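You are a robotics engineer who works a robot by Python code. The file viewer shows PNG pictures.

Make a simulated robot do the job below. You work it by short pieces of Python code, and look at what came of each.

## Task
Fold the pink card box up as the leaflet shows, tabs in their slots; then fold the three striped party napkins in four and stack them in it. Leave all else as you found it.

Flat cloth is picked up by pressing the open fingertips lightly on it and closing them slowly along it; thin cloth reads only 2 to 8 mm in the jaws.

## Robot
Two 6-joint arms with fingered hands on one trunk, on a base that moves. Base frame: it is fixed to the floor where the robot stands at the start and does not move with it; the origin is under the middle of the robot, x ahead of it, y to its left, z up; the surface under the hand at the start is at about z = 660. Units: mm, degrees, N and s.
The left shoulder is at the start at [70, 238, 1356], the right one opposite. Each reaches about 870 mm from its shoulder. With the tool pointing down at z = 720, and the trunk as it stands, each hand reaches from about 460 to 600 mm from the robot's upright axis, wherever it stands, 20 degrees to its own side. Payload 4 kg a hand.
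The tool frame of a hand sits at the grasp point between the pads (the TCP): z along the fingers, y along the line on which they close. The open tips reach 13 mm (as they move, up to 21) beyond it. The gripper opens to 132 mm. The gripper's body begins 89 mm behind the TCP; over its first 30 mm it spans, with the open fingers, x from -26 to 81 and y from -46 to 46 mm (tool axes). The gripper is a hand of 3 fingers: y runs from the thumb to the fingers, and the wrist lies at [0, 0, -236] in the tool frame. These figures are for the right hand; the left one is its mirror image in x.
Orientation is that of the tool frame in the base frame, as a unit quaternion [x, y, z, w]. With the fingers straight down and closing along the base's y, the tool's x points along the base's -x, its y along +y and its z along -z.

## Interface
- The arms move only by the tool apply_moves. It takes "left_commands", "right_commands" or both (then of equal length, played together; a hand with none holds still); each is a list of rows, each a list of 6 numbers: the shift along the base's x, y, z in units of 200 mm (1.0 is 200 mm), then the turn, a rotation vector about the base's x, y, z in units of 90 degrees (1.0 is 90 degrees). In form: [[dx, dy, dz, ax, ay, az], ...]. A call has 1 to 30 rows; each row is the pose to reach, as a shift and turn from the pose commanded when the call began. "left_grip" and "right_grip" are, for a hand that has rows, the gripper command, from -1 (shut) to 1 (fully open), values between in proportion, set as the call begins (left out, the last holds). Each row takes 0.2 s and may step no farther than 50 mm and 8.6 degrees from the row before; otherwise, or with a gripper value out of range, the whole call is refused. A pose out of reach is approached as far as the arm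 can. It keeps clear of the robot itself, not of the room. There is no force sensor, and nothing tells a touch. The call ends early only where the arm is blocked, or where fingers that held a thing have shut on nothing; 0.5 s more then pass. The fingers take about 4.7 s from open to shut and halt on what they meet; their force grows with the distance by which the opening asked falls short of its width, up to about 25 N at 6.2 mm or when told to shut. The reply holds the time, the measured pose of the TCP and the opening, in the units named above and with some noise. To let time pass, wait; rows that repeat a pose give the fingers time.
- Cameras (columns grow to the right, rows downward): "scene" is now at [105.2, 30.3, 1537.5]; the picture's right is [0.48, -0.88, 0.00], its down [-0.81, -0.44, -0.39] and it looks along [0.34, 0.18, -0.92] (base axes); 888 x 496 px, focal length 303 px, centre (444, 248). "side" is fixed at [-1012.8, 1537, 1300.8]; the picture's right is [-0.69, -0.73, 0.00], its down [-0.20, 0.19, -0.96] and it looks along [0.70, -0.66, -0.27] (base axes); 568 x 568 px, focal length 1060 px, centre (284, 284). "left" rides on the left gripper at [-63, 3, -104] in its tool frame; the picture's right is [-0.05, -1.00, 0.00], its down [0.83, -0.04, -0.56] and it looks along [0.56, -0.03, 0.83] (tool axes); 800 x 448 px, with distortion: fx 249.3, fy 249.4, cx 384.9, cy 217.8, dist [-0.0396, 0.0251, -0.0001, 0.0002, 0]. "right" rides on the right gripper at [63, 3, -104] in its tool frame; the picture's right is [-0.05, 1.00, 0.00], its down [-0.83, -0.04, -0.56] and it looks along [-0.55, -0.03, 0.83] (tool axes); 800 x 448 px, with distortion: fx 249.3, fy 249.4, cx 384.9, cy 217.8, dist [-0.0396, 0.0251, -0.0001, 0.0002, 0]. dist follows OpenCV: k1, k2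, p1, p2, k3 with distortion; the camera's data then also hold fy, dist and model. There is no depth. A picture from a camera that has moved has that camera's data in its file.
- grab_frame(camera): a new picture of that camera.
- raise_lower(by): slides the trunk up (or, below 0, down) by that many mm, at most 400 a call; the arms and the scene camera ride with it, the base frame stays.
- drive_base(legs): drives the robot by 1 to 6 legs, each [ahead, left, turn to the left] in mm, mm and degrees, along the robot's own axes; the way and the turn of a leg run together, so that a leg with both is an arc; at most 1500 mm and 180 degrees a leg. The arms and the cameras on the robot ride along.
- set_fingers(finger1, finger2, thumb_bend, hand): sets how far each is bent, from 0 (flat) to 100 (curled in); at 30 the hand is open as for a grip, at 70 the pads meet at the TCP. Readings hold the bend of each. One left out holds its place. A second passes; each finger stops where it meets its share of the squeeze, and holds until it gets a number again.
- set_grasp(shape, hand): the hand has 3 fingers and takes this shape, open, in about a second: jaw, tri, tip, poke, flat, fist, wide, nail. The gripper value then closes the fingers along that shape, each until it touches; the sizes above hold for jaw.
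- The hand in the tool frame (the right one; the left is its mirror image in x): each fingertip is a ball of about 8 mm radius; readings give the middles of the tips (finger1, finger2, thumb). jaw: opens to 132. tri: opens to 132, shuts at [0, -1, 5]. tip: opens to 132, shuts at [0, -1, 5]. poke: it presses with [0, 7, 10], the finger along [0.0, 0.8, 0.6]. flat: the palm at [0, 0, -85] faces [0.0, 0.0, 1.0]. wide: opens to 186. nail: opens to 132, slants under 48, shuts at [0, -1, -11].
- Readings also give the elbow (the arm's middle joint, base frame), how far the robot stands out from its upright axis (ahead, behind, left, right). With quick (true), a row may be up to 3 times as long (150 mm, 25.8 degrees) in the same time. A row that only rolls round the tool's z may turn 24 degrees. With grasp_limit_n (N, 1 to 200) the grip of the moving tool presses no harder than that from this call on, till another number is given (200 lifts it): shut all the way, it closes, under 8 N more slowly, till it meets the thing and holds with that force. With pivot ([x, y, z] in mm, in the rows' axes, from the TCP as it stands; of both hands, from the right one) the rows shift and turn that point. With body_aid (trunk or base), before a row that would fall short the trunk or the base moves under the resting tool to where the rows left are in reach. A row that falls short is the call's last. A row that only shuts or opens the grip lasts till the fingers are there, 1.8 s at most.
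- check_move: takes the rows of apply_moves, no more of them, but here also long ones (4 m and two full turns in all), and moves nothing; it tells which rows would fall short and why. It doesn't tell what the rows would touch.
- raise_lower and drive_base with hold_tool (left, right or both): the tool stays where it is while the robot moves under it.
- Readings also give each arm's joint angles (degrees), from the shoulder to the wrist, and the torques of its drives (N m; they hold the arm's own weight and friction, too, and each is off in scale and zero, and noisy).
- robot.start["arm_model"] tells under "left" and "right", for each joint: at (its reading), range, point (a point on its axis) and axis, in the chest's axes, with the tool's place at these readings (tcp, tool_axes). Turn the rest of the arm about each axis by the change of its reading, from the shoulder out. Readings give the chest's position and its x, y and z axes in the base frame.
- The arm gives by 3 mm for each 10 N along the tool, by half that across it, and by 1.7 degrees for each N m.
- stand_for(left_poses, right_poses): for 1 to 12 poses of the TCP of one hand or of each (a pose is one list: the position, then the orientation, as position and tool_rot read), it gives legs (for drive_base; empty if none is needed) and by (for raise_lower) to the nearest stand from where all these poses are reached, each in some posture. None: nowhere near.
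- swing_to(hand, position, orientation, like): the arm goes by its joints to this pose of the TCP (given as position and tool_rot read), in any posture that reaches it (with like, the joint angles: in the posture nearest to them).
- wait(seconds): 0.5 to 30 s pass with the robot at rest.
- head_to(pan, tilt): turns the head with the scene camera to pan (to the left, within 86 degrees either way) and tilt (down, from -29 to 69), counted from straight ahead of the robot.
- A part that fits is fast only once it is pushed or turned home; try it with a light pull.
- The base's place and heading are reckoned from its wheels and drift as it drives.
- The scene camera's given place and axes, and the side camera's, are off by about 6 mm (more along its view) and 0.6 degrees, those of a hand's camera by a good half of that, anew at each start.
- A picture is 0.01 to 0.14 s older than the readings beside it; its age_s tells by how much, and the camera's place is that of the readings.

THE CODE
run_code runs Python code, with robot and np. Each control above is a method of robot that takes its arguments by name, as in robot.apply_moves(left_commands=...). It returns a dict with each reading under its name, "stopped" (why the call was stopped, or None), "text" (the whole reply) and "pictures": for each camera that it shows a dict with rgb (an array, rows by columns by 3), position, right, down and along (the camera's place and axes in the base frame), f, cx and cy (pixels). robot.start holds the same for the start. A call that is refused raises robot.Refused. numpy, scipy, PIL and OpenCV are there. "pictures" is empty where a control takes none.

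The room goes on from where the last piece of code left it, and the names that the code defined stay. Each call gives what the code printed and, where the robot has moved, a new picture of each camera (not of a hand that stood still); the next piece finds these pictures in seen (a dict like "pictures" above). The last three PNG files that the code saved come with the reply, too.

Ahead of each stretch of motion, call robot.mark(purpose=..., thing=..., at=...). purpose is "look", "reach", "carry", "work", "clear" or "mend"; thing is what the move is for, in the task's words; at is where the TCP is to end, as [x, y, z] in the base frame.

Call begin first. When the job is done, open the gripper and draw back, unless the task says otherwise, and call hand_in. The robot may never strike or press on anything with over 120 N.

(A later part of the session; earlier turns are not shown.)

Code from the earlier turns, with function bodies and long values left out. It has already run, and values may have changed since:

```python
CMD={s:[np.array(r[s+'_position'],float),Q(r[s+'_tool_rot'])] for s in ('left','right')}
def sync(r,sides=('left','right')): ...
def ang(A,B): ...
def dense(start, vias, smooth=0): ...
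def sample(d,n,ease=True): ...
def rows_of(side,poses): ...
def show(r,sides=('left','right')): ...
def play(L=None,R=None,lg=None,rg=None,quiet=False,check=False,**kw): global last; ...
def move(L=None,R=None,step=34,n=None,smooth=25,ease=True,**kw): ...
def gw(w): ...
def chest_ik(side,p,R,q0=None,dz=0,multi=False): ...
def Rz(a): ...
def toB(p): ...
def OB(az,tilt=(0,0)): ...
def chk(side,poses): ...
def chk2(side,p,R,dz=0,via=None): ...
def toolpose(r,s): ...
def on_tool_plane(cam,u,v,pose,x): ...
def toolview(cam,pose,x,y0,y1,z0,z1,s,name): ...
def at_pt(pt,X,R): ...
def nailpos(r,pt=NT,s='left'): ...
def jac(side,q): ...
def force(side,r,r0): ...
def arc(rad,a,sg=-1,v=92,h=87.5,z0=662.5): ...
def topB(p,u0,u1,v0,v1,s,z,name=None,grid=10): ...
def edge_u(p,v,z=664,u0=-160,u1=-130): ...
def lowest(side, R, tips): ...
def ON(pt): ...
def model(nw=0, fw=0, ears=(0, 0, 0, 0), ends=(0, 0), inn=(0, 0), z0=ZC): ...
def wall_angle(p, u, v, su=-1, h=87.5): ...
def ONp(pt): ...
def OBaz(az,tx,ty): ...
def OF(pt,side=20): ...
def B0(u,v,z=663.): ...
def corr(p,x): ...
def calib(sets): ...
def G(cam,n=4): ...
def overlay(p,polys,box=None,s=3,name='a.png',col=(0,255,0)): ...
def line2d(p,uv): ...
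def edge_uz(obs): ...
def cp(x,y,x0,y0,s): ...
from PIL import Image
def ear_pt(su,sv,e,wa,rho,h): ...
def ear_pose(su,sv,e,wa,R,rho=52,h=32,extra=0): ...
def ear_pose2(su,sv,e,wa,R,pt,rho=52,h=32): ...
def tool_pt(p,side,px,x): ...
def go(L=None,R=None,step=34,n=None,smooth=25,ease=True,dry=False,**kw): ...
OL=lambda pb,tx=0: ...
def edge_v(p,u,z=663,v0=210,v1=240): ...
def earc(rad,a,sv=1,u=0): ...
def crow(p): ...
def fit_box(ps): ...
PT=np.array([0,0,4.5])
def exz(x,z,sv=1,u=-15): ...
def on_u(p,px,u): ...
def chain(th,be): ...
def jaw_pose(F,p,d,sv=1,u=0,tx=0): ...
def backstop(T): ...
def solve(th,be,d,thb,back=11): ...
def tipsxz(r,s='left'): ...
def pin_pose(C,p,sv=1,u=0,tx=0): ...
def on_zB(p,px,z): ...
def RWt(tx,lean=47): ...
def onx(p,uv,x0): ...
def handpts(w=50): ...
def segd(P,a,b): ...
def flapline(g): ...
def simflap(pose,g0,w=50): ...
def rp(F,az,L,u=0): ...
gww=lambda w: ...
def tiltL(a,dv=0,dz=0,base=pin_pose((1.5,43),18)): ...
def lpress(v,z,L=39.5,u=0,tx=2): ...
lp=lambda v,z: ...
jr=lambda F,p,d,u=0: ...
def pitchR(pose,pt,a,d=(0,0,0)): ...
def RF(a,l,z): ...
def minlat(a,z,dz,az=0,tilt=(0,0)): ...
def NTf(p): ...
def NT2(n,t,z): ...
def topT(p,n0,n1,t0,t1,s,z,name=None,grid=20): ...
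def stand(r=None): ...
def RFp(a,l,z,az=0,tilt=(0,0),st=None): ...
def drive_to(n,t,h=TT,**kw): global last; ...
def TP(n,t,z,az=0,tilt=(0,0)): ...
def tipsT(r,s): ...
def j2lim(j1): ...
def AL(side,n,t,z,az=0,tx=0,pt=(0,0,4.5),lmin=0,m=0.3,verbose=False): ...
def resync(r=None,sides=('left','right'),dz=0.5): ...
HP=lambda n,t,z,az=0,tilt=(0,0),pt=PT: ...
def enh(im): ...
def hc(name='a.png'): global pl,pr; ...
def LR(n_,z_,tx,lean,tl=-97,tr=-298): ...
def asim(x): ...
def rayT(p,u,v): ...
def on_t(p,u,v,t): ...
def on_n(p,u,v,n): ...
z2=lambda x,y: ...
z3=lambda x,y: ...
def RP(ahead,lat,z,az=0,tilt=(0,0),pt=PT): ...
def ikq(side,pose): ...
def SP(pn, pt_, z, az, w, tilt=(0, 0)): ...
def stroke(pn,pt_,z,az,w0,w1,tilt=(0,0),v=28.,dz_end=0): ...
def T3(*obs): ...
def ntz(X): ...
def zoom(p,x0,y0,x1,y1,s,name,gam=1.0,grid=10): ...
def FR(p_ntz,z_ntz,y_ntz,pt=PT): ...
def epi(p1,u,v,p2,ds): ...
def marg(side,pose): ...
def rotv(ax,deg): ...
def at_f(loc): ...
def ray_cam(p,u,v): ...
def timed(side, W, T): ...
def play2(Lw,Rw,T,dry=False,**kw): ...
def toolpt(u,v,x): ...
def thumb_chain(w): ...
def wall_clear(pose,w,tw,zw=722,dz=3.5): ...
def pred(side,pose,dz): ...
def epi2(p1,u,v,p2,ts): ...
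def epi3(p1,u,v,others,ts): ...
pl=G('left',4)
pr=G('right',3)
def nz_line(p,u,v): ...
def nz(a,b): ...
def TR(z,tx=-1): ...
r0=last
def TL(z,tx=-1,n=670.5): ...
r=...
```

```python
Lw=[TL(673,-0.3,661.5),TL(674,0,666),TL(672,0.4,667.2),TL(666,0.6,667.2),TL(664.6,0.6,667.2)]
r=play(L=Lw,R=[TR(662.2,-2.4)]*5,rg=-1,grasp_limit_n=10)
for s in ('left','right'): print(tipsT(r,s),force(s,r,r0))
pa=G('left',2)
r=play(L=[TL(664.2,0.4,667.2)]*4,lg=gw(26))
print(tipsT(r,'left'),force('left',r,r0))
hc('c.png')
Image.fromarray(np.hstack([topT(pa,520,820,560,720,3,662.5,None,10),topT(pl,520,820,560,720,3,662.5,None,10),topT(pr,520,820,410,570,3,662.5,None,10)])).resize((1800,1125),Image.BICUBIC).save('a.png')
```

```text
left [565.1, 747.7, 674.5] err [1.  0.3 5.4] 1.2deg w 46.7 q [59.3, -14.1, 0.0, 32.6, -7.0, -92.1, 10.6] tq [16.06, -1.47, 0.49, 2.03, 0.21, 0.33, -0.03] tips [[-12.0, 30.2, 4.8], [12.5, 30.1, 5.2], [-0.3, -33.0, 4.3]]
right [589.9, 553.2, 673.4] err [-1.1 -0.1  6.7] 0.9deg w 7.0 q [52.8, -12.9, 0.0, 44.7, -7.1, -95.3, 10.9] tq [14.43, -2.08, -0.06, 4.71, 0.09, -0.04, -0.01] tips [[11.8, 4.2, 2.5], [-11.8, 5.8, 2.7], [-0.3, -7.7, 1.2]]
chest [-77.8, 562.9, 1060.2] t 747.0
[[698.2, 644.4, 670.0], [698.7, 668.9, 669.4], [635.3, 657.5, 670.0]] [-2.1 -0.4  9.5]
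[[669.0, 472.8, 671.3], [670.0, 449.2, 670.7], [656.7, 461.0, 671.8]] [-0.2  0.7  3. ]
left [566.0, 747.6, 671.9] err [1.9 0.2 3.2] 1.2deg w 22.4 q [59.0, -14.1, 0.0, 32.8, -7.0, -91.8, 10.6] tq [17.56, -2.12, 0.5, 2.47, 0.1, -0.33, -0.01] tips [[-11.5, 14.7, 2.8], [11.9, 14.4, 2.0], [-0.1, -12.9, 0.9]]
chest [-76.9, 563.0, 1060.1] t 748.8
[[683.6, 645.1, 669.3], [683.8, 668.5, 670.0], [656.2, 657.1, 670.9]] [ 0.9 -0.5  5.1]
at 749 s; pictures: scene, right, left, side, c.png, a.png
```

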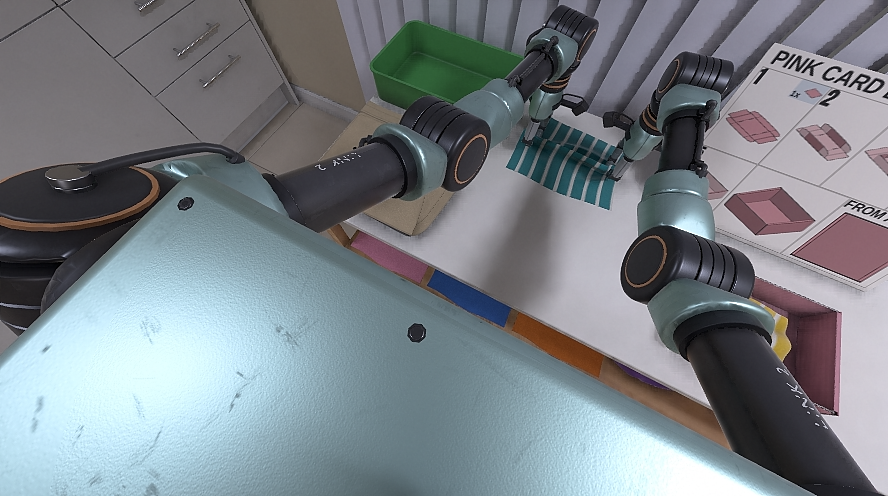

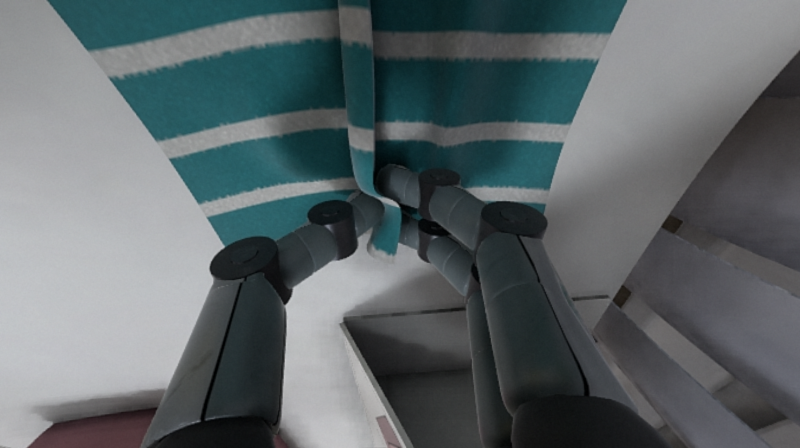

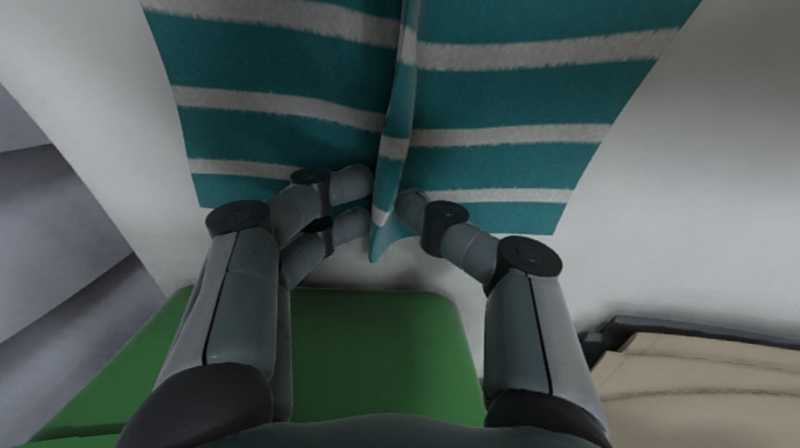

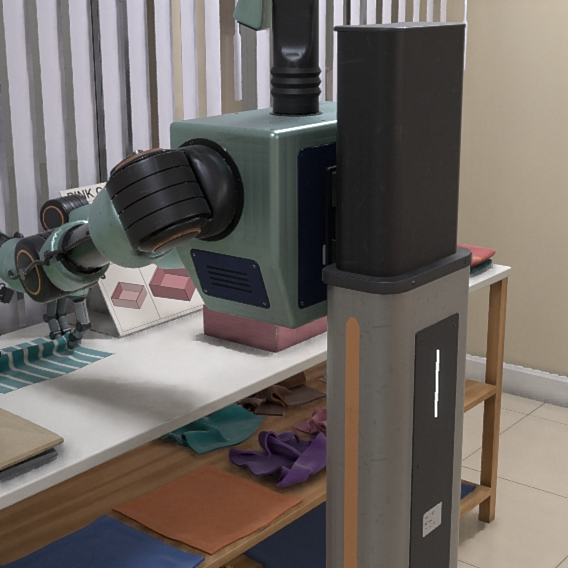

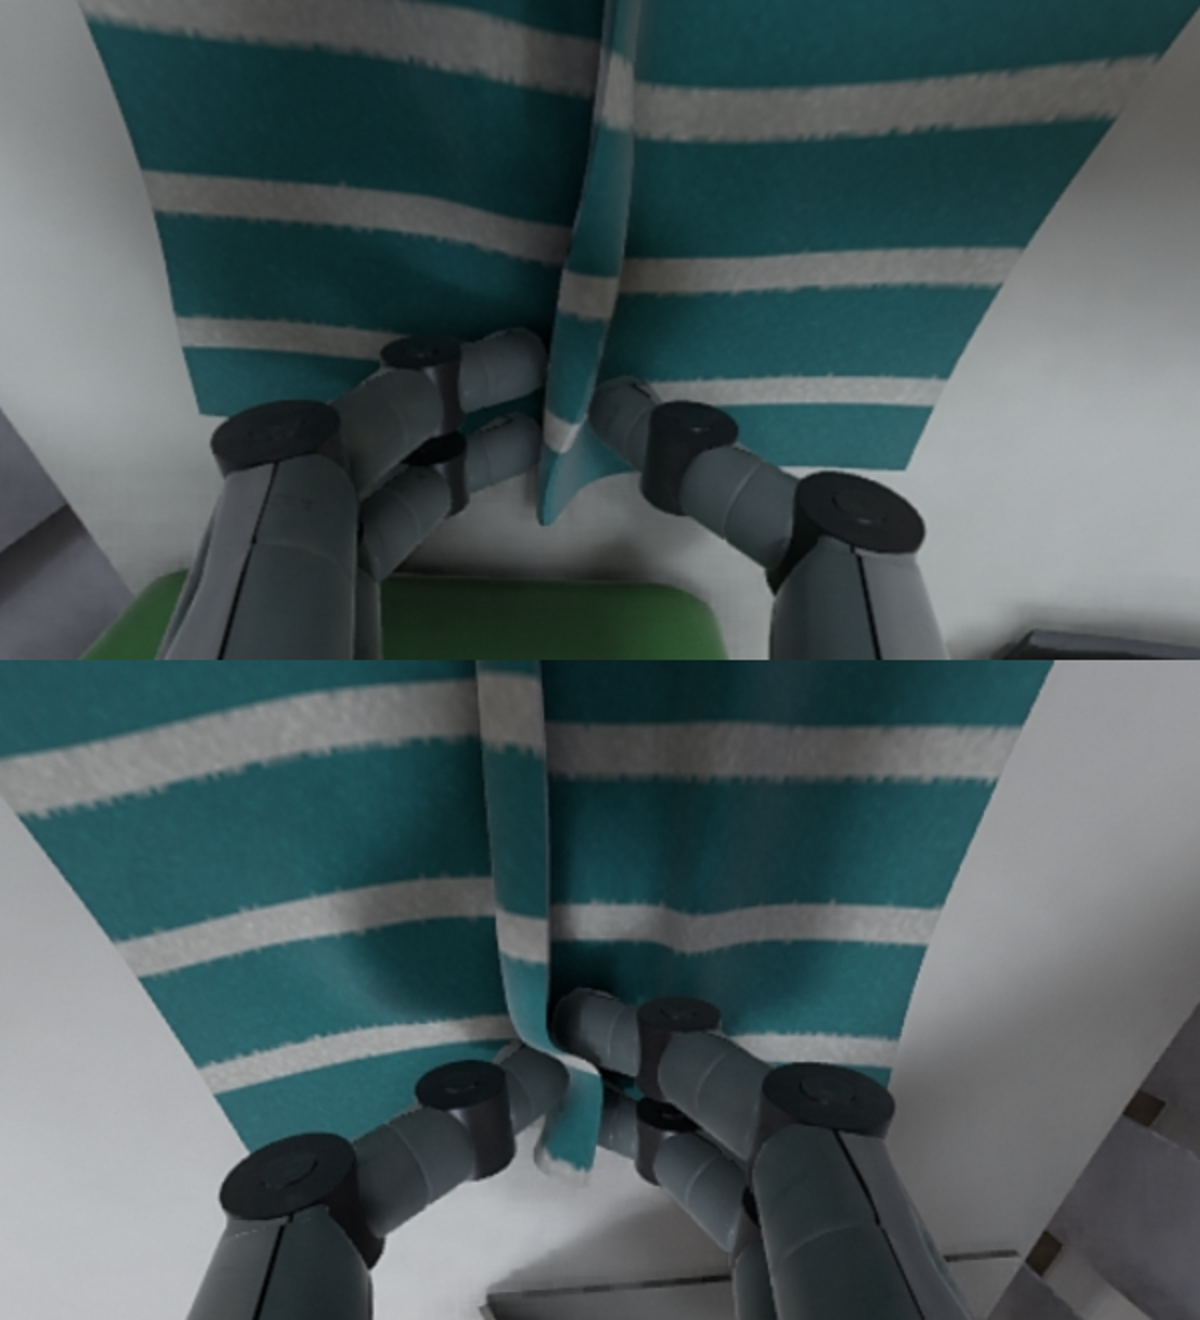

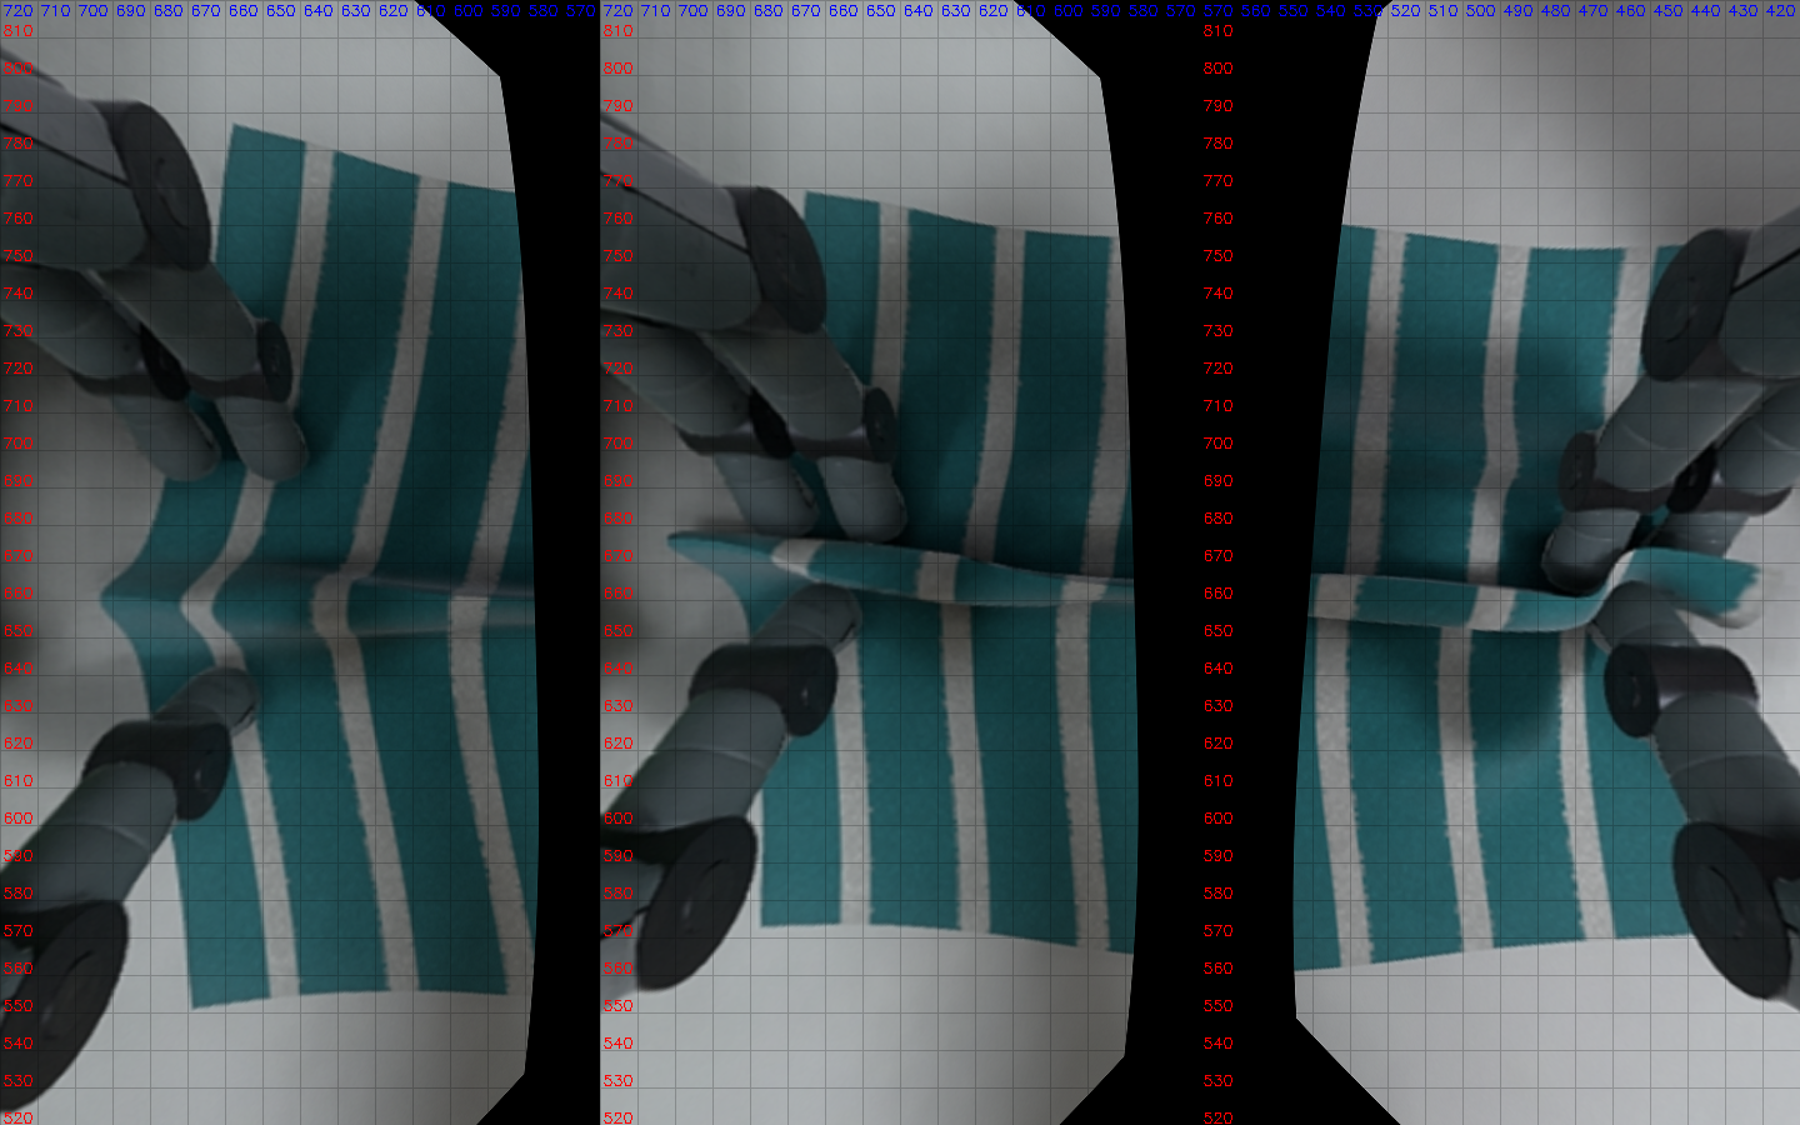

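```python
robot.mark(purpose='work',thing='teal striped napkin: first fold',at=TR(850)[0].round().tolist())
r=play(L=[TL(664.6,-1.0,667.2)]*3,lg=-1,grasp_limit_n=10)
print(tipsT(r,'left'),r['left_fingertips']); pa=G('left',1)
z0=r['chest position'][2]
r=robot.raise_lower(by=185); last=r
for s in ('left','right'): CMD[s][0]=CMD[s][0]+np.array([0,0,r['chest position'][2]-z0])
show(r); print(tipsT(r,'left'),tipsT(r,'right'))
hc('c.png'); pd=G('side',3); ps=G('scene',3)
zoom(pd,0,200,150,380,6,'b.png',0.7); zoom(ps,480,100,640,230,8,'a.png',0.7);
```

```text
left [565.4, 747.7, 672.0] err [1.4 0.3 2.9] 1.2deg w 9.2 q [56.3, -14.4, 0.0, 37.9, -8.1, -92.8, 10.2] tq [17.99, -2.5, 0.53, 2.73, 0.05, -0.34, -0.03] tips [[-12.5, 8.0, 3.2], [12.1, 8.3, 3.0], [0.5, -5.7, -0.3]]
chest [-76.9, 563.0, 1060.1] t 750.0
[[676.4, 644.4, 669.2], [677.2, 669.0, 669.2], [662.9, 657.7, 672.1]] [[-12.5, 8.0, 3.2], [12.1, 8.3, 3.0], [0.5, -5.7, -0.3]]
left [564.5, 748.1, 852.7] err [ 0.5  0.7 -1.8] 0.9deg w 4.6 q [55.8, -14.4, 0.0, 38.0, -8.1, -92.8, 10.1] tq [21.93, -2.64, 0.49, 4.23, -0.05, -0.12, -0.05] tips [[-11.9, 7.4, 4.2], [12.5, 7.1, 2.7], [0.2, -4.8, 1.2]]
right [590.9, 552.8, 855.4] err [-0.1 -0.5  3.3] 1.0deg w 5.9 q [52.5, -12.9, 0.0, 45.0, -7.1, -95.3, 10.9] tq [16.37, -3.0, 0.14, 6.51, -0.11, -0.04, -0.06] tips [[11.8, 4.2, 2.5], [-11.7, 5.1, 3.5], [-0.3, -7.7, 1.0]]
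chest [-74.7, 563.3, 1245.5] t 753.0
[[675.0, 645.5, 848.8], [675.2, 669.9, 850.1], [663.0, 657.9, 851.4]] [[670.0, 472.3, 853.3], [670.2, 448.8, 851.8], [657.7, 460.5, 854.1]]
at 754 s; pictures: scene, right, left, side, c.png, b.png, a.png
```

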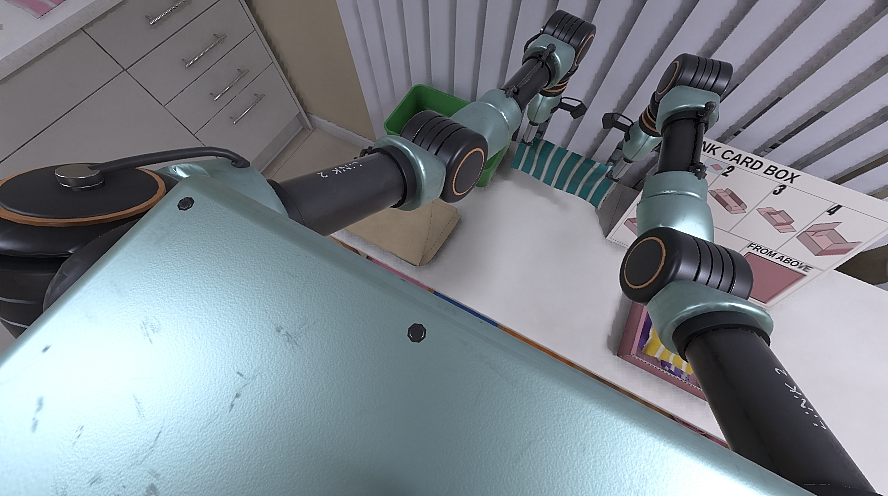

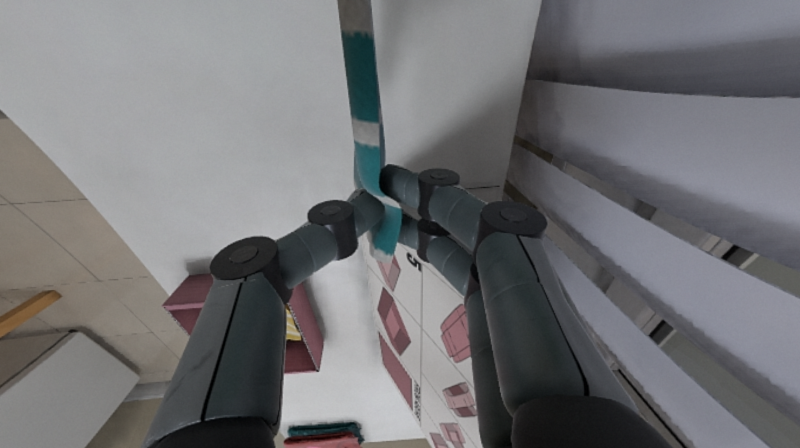

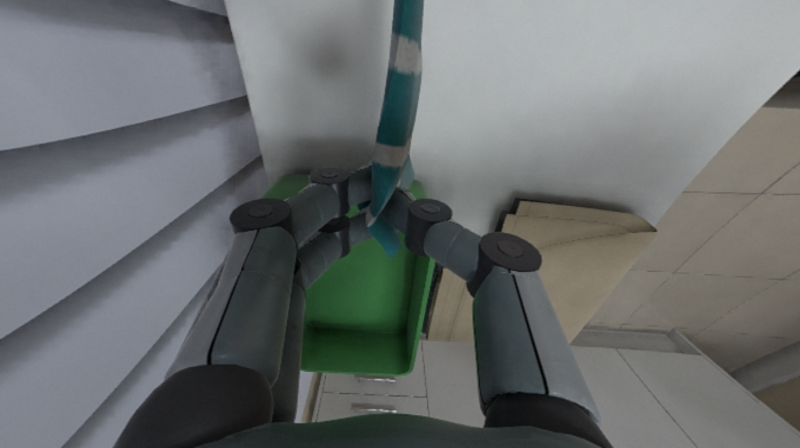

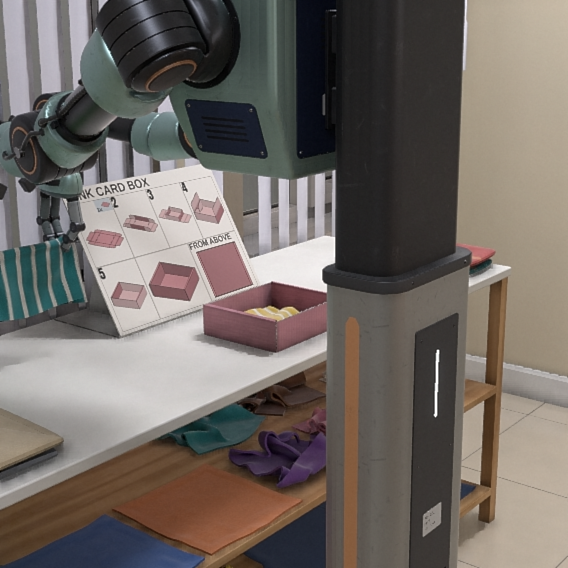

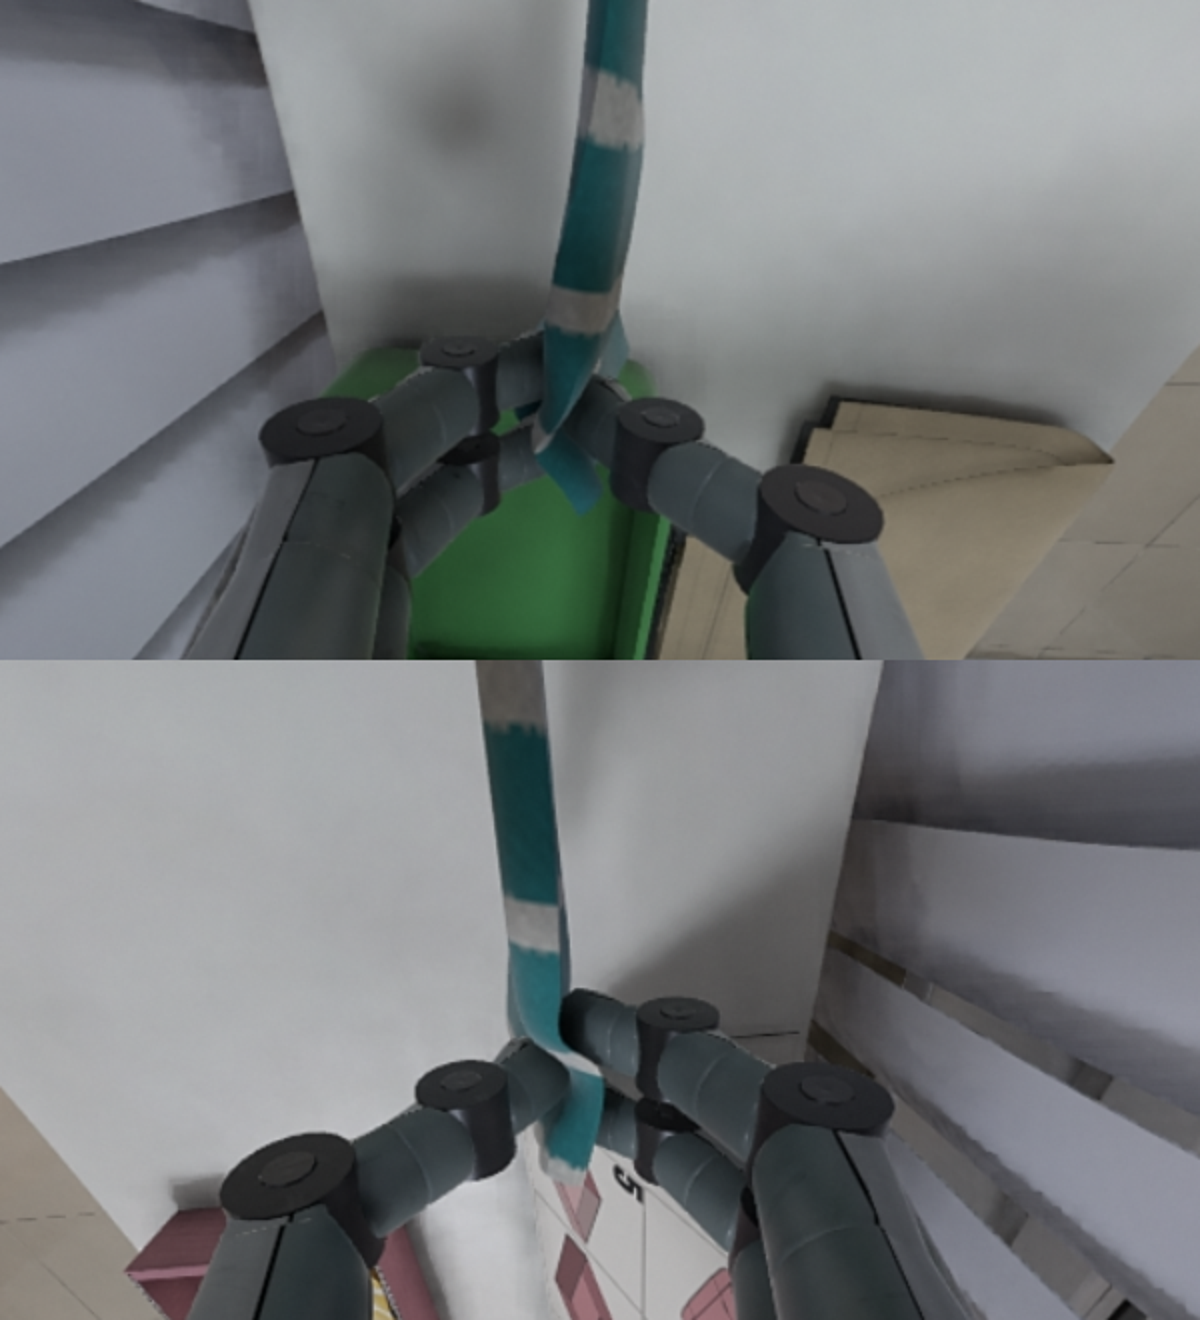

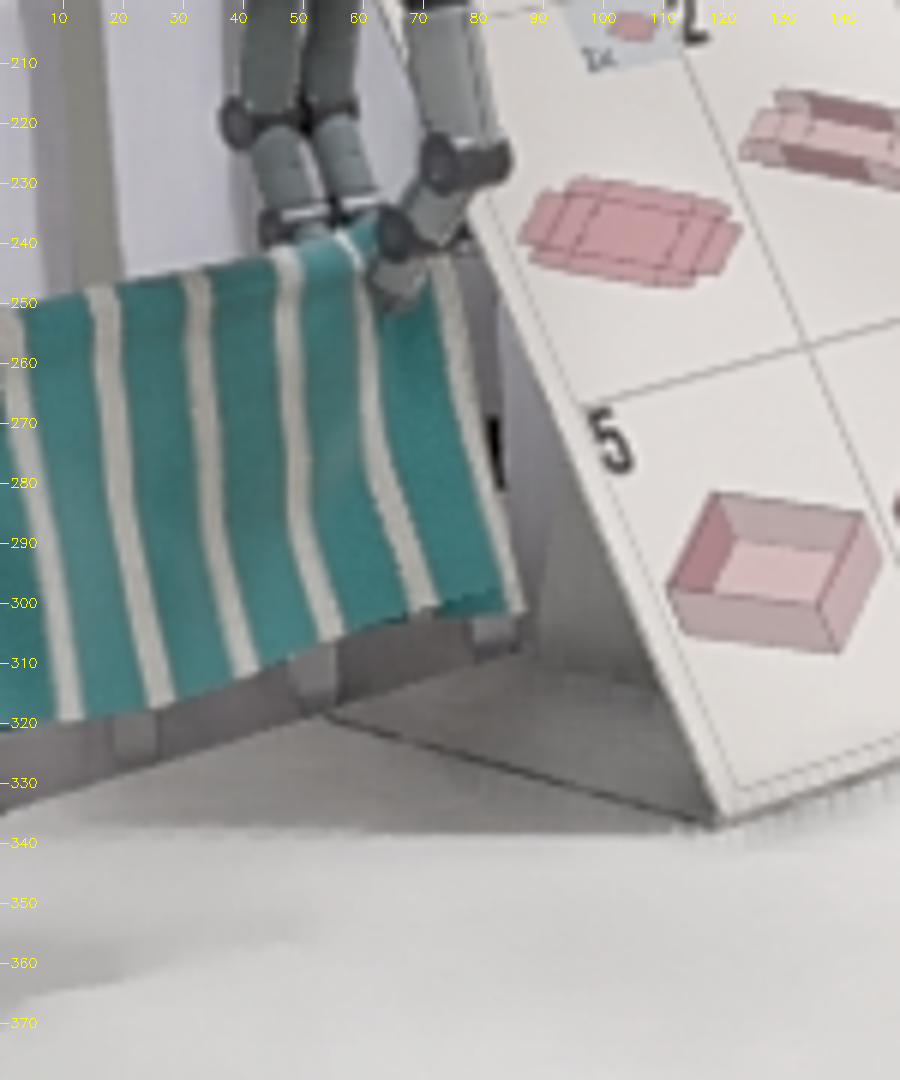

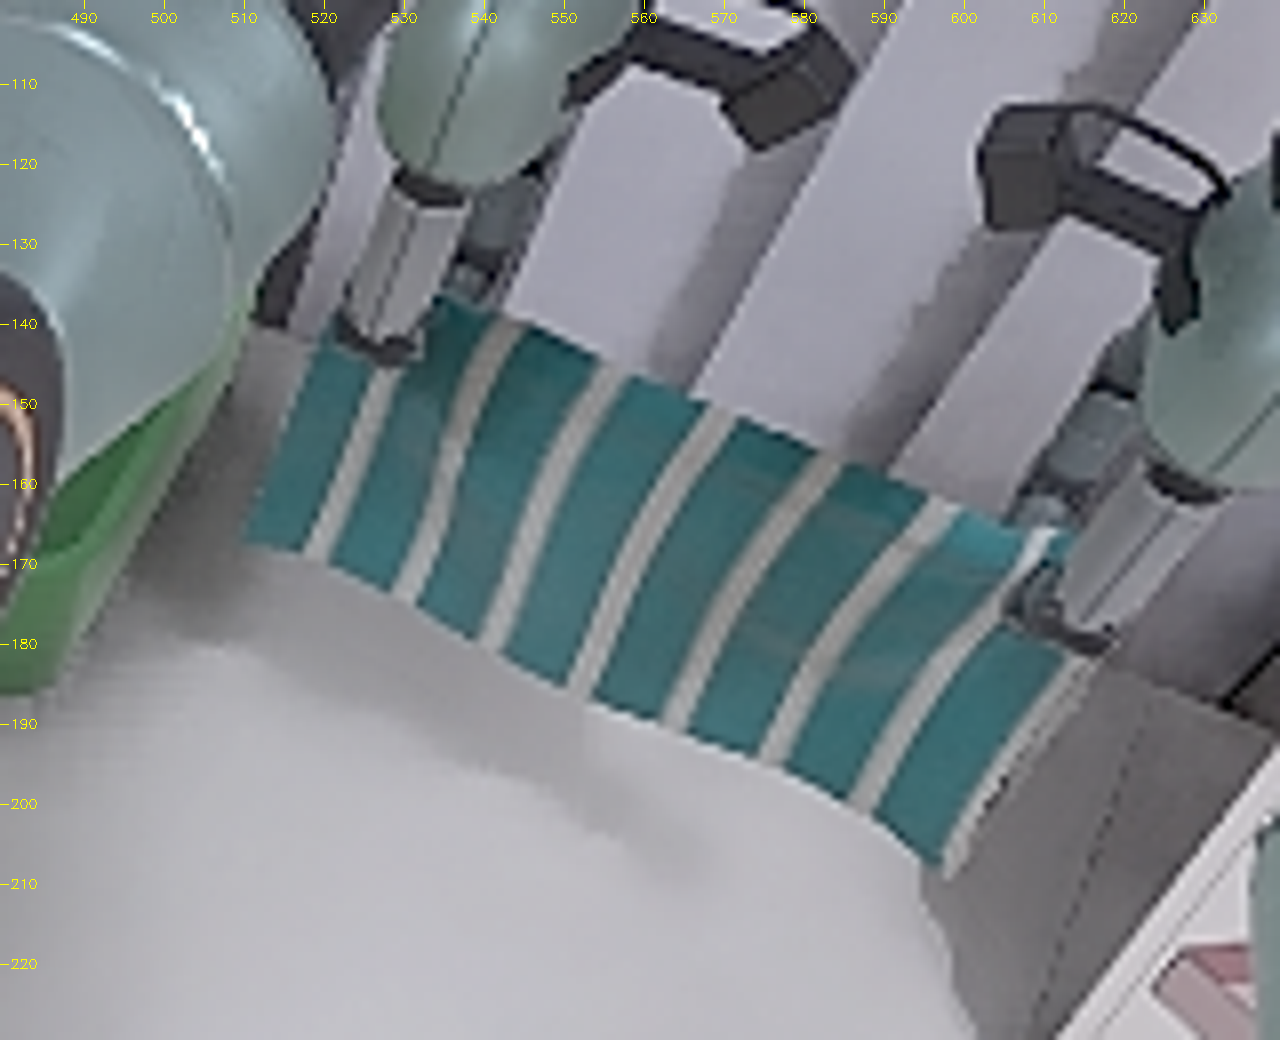

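```python
for a,l,z,tl in ((570,-155,666,(0,0)),(570,-160,860,(-7,0)),(545,-480,880,(-5,8)),(540,-480,810,(-3,14)),(540,-430,745,(-3,18)),(540,-380,705,(-3,19)),(540,-360,720,(-3,-6))):
    print(a,l,z,tl,marg('right',RP(a,l,z,-90,tl)))
robot.mark(purpose='carry',thing='teal striped napkin to the front of the table',at=NT2(541,321,850).round().tolist())
r=drive_to(-121,424); resync()
print(tipsT(r,'left'),tipsT(r,'right'))
pd=G('side',4); ps=G('scene',4)
zoom(pd,30,220,200,380,6,'b.png',0.7); zoom(ps,490,120,620,220,10,'a.png',0.7);
```

```text
570 -155 666 (0, 0) (0.0, 4.2, [32.0, -8.0, 0.0, 47.0, -7.0, -80.0, 96.0])
570 -160 860 (-7, 0) (0.0, -1.1, [28.0, -12.0, 0.0, 89.0, -12.0, -110.0, 90.0])
545 -480 880 (-5, 8) (0.0, 44.3, [28.0, 33.0, 0.0, 84.0, 23.0, -107.0, 83.0])
540 -480 810 (-3, 14) (0.0, 36.9, [24.0, 27.0, 0.0, 78.0, 11.0, -99.0, 82.0])
540 -430 745 (-3, 18) (0.0, 25.8, [21.0, 16.0, 0.0, 74.0, -3.0, -92.0, 84.0])
540 -380 705 (-3, 19) (0.0, 18.0, [21.0, 8.0, 0.0, 70.0, -11.0, -87.0, 88.0])
540 -360 720 (-3, -6) (0.0, 28.8, [22.0, 19.0, 0.0, 69.0, 24.0, -90.0, 83.0])
leg [-123.9, -141.0, 0.0] now [-117.7  426.8] 8.3 None
left [463.0, 591.5, 853.3] err [-2.2 -0.4 -1.2] 1.0deg w 4.6 q [55.9, -14.4, 0.0, 37.9, -8.2, -92.8, 10.1] tq [22.09, -2.16, 0.46, 3.89, 0.08, 0.0, -0.01] tips [[-11.9, 7.4, 4.2], [12.5, 7.1, 2.7], [0.2, -4.8, 1.2]]
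right [489.3, 396.9, 856.3] err [-2.6 -0.8  4.2] 1.0deg w 5.9 q [52.5, -12.9, 0.0, 45.1, -7.1, -95.4, 10.9] tq [16.34, -2.14, 0.17, 5.9, 0.0, 0.11, 0.01] tips [[11.8, 4.2, 2.5], [-11.7, 5.1, 3.5], [-0.3, -7.7, 1.0]]
chest [-176.4, 407.0, 1245.6] t 756.0
[[551.7, 505.4, 849.4], [551.9, 529.8, 850.7], [539.7, 517.8, 852.0]] [[546.7, 332.9, 854.2], [546.9, 309.4, 852.7], [534.4, 321.1, 855.0]]
at 757 s; pictures: scene, right, left, side, b.png, a.png
```

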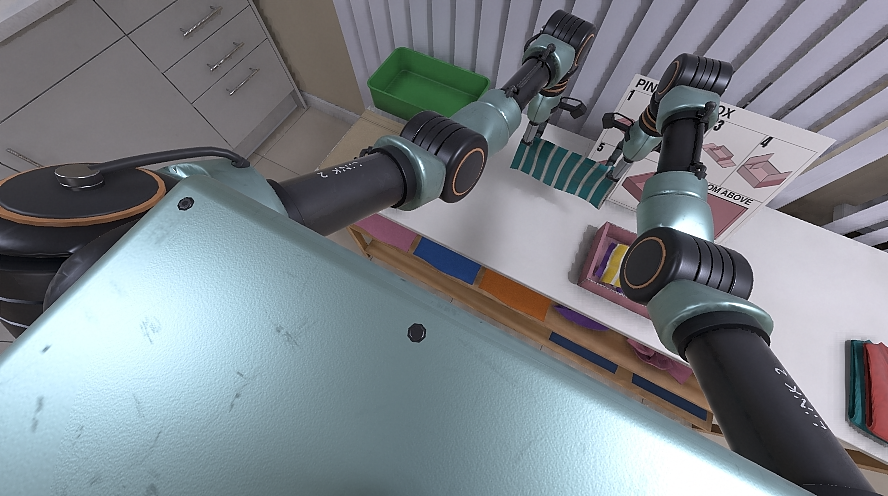

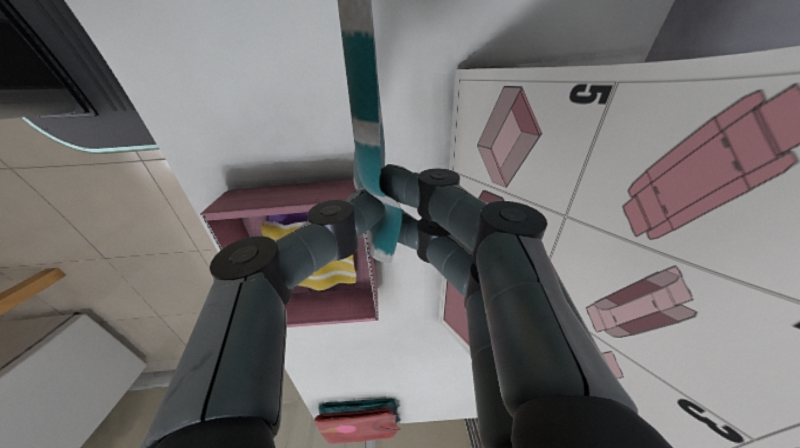

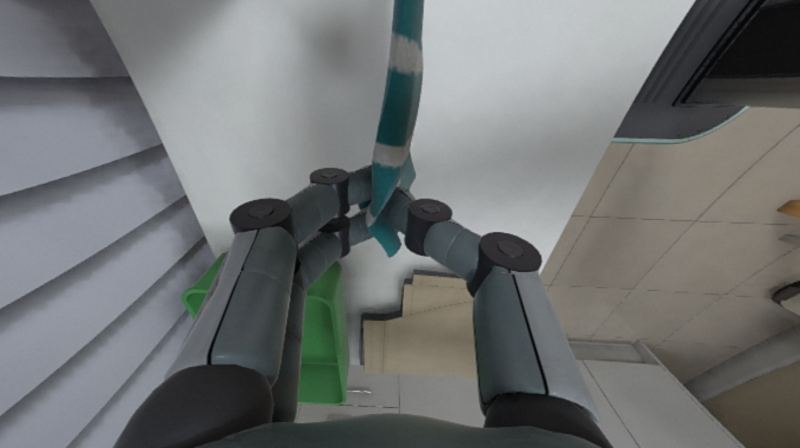

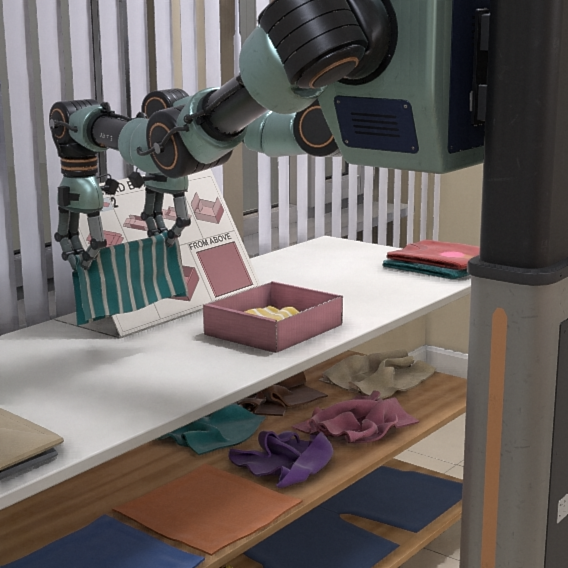

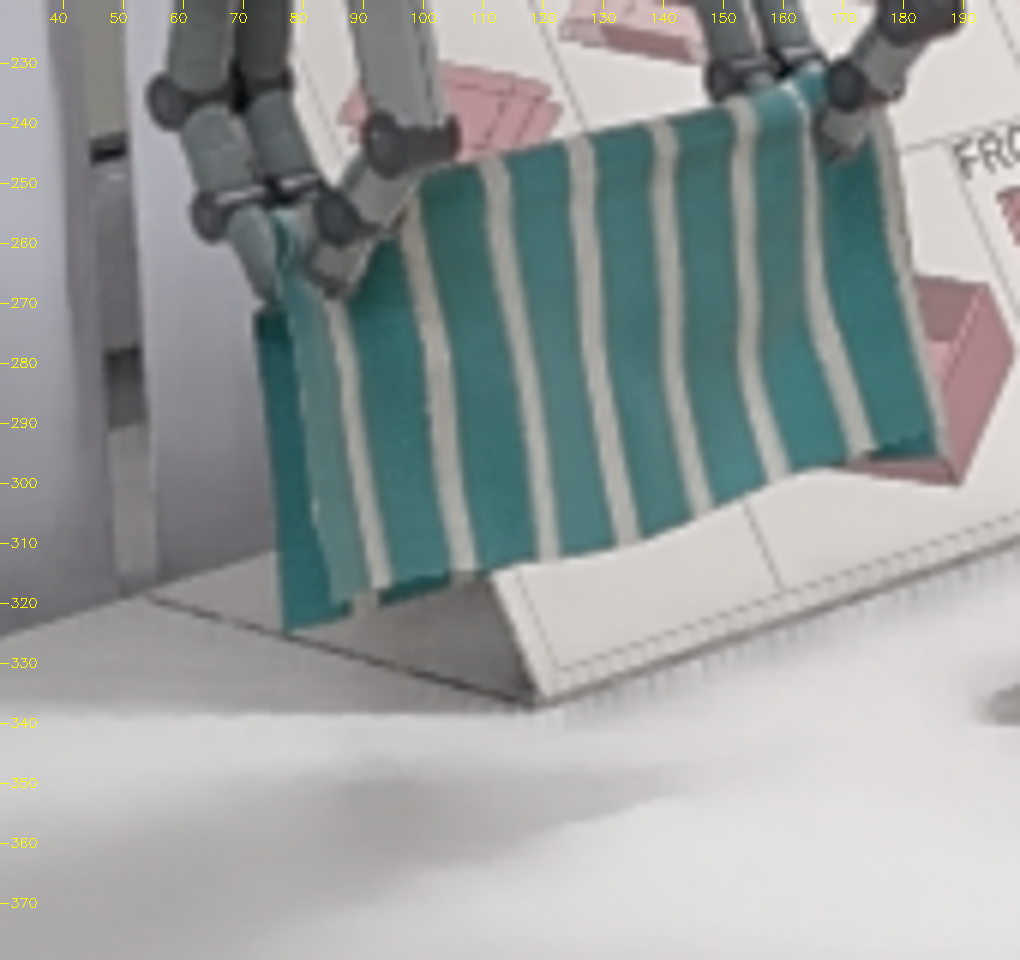

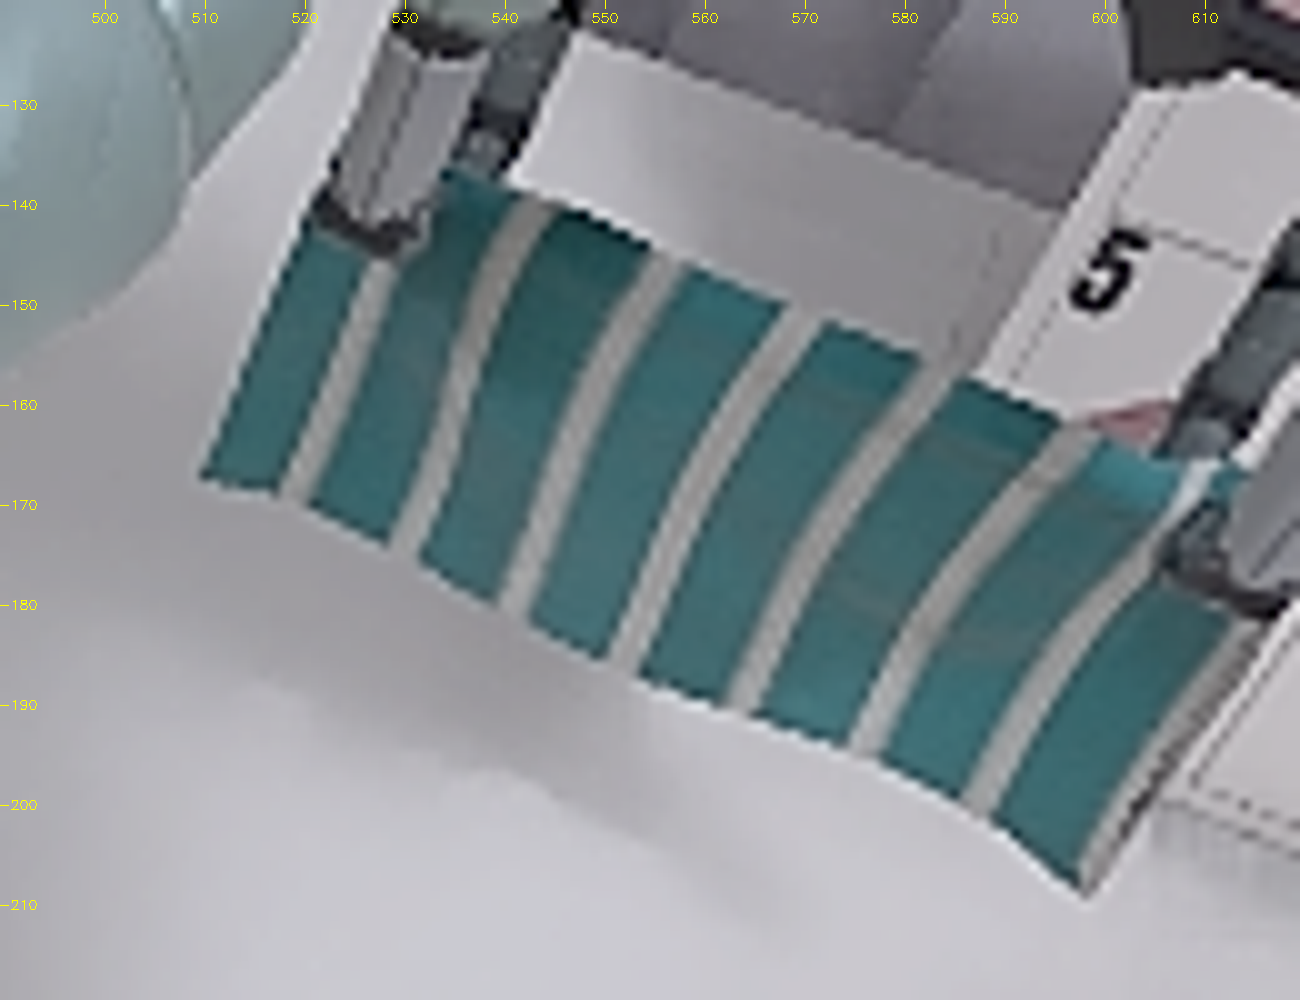

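```python
cl=ntz(CMD['left'][0]+CMD['left'][1]@PT); cr=ntz(CMD['right'][0]+CMD['right'][1]@PT); print(cl,cr)
tl,tr=cl[1]+2,cr[1]+2
way=[(544,778,-10),(532,757,-11),(494,722,-9),(449,693,-7),(415,679,-5)]
Lw=[AL('left',n,tl,z,0,tx,lmin=2,m=0.6,verbose=True) for n,z,tx in way]
Rw=[AL('right',n,tr,z-3,0,tx,lmin=2,m=0.6,verbose=True) for n,z,tx in way]
T=[4,6,9,12,15]
play2(Lw,Rw,T,dry=True)
robot.mark(purpose='work',thing='teal striped napkin: lay the first fold',at=Rw[-1][0].round().tolist())
r=play2(Lw,Rw,T)
print(tipsT(r,'left'),tipsT(r,'right'))
pc=G('scene',6); pd=G('side',4); hc('c.png')
Image.fromarray(topT(pc,350,570,270,580,4,665,None,20)).save('a.png'); zoom(pd,70,290,270,410,6,'b.png',0.8,20);
```

```text
[544.5 517.5 850. ] [542.2 321.2 847.6]
left (544, np.float64(519.5), 778) lean 2.0 [ 45. -14.   0.  45. -10. -80.  10.] e 0.0
left (532, np.float64(519.5), 757) lean 2.0 [ 40. -14.   0.  48. -11. -78.  10.] e 0.0
left (494, np.float64(519.5), 722) lean 9.0 [ 32. -12.   0.  56.  -2. -78.   6.] e 0.0
left (449, np.float64(519.5), 693) lean 16.0 [ 24.  -9.   0.  63.   7. -79.   2.] e 0.0
left (415, np.float64(519.5), 679) lean 18.0 [ 19.  -9.   0.  68.  10. -81.   1.] e 0.0
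right (544, np.float64(323.2), 775) lean 2.0 [ 44. -13.   0.  45.  -9. -80.   9.] e 0.0
right (532, np.float64(323.2), 754) lean 2.0 [ 40. -13.   0.  48. -10. -78.   9.] e 0.0
right (494, np.float64(323.2), 719) lean 6.0 [ 32. -12.   0.  55.  -5. -78.   6.] e 0.0
right (449, np.float64(323.2), 690) lean 13.0 [ 24.  -9.   0.  63.   4. -79.   3.] e 0.0
right (415, np.float64(323.2), 676) lean 15.0 [ 19.  -9.   0.  68.   6. -81.   2.] e 0.0
in reach
left [333.2, 575.5, 682.2] err [-0.9 -0.4 -1.1] 1.1deg w 3.5 q [17.8, -9.0, 0.0, 69.0, 9.1, -80.5, 2.4] tq [14.12, -1.23, 0.56, 4.09, 0.03, -0.05, 0.0] tips [[-11.9, 7.4, 4.2], [12.2, 7.3, 4.0], [0.2, -4.8, 1.2]]
right [362.5, 379.2, 684.8] err [-0.6  0.1  4.5] 1.0deg w 5.7 q [17.9, -8.5, 0.0, 69.8, 7.7, -81.8, 1.2] tq [10.5, -1.81, -0.07, 5.83, -0.14, 0.02, 0.0] tips [[11.8, 4.2, 2.5], [-11.7, 5.1, 3.5], [-0.3, -7.7, 1.0]]
chest [-177.7, 406.7, 1245.6] t 760.6
[[421.5, 508.3, 682.6], [421.3, 531.3, 675.3], [409.0, 520.3, 680.6]] [[418.2, 334.2, 686.0], [419.6, 311.8, 678.7], [406.4, 322.2, 683.0]]
at 761 s; pictures: scene, right, left, side, c.png, a.png, b.png
```

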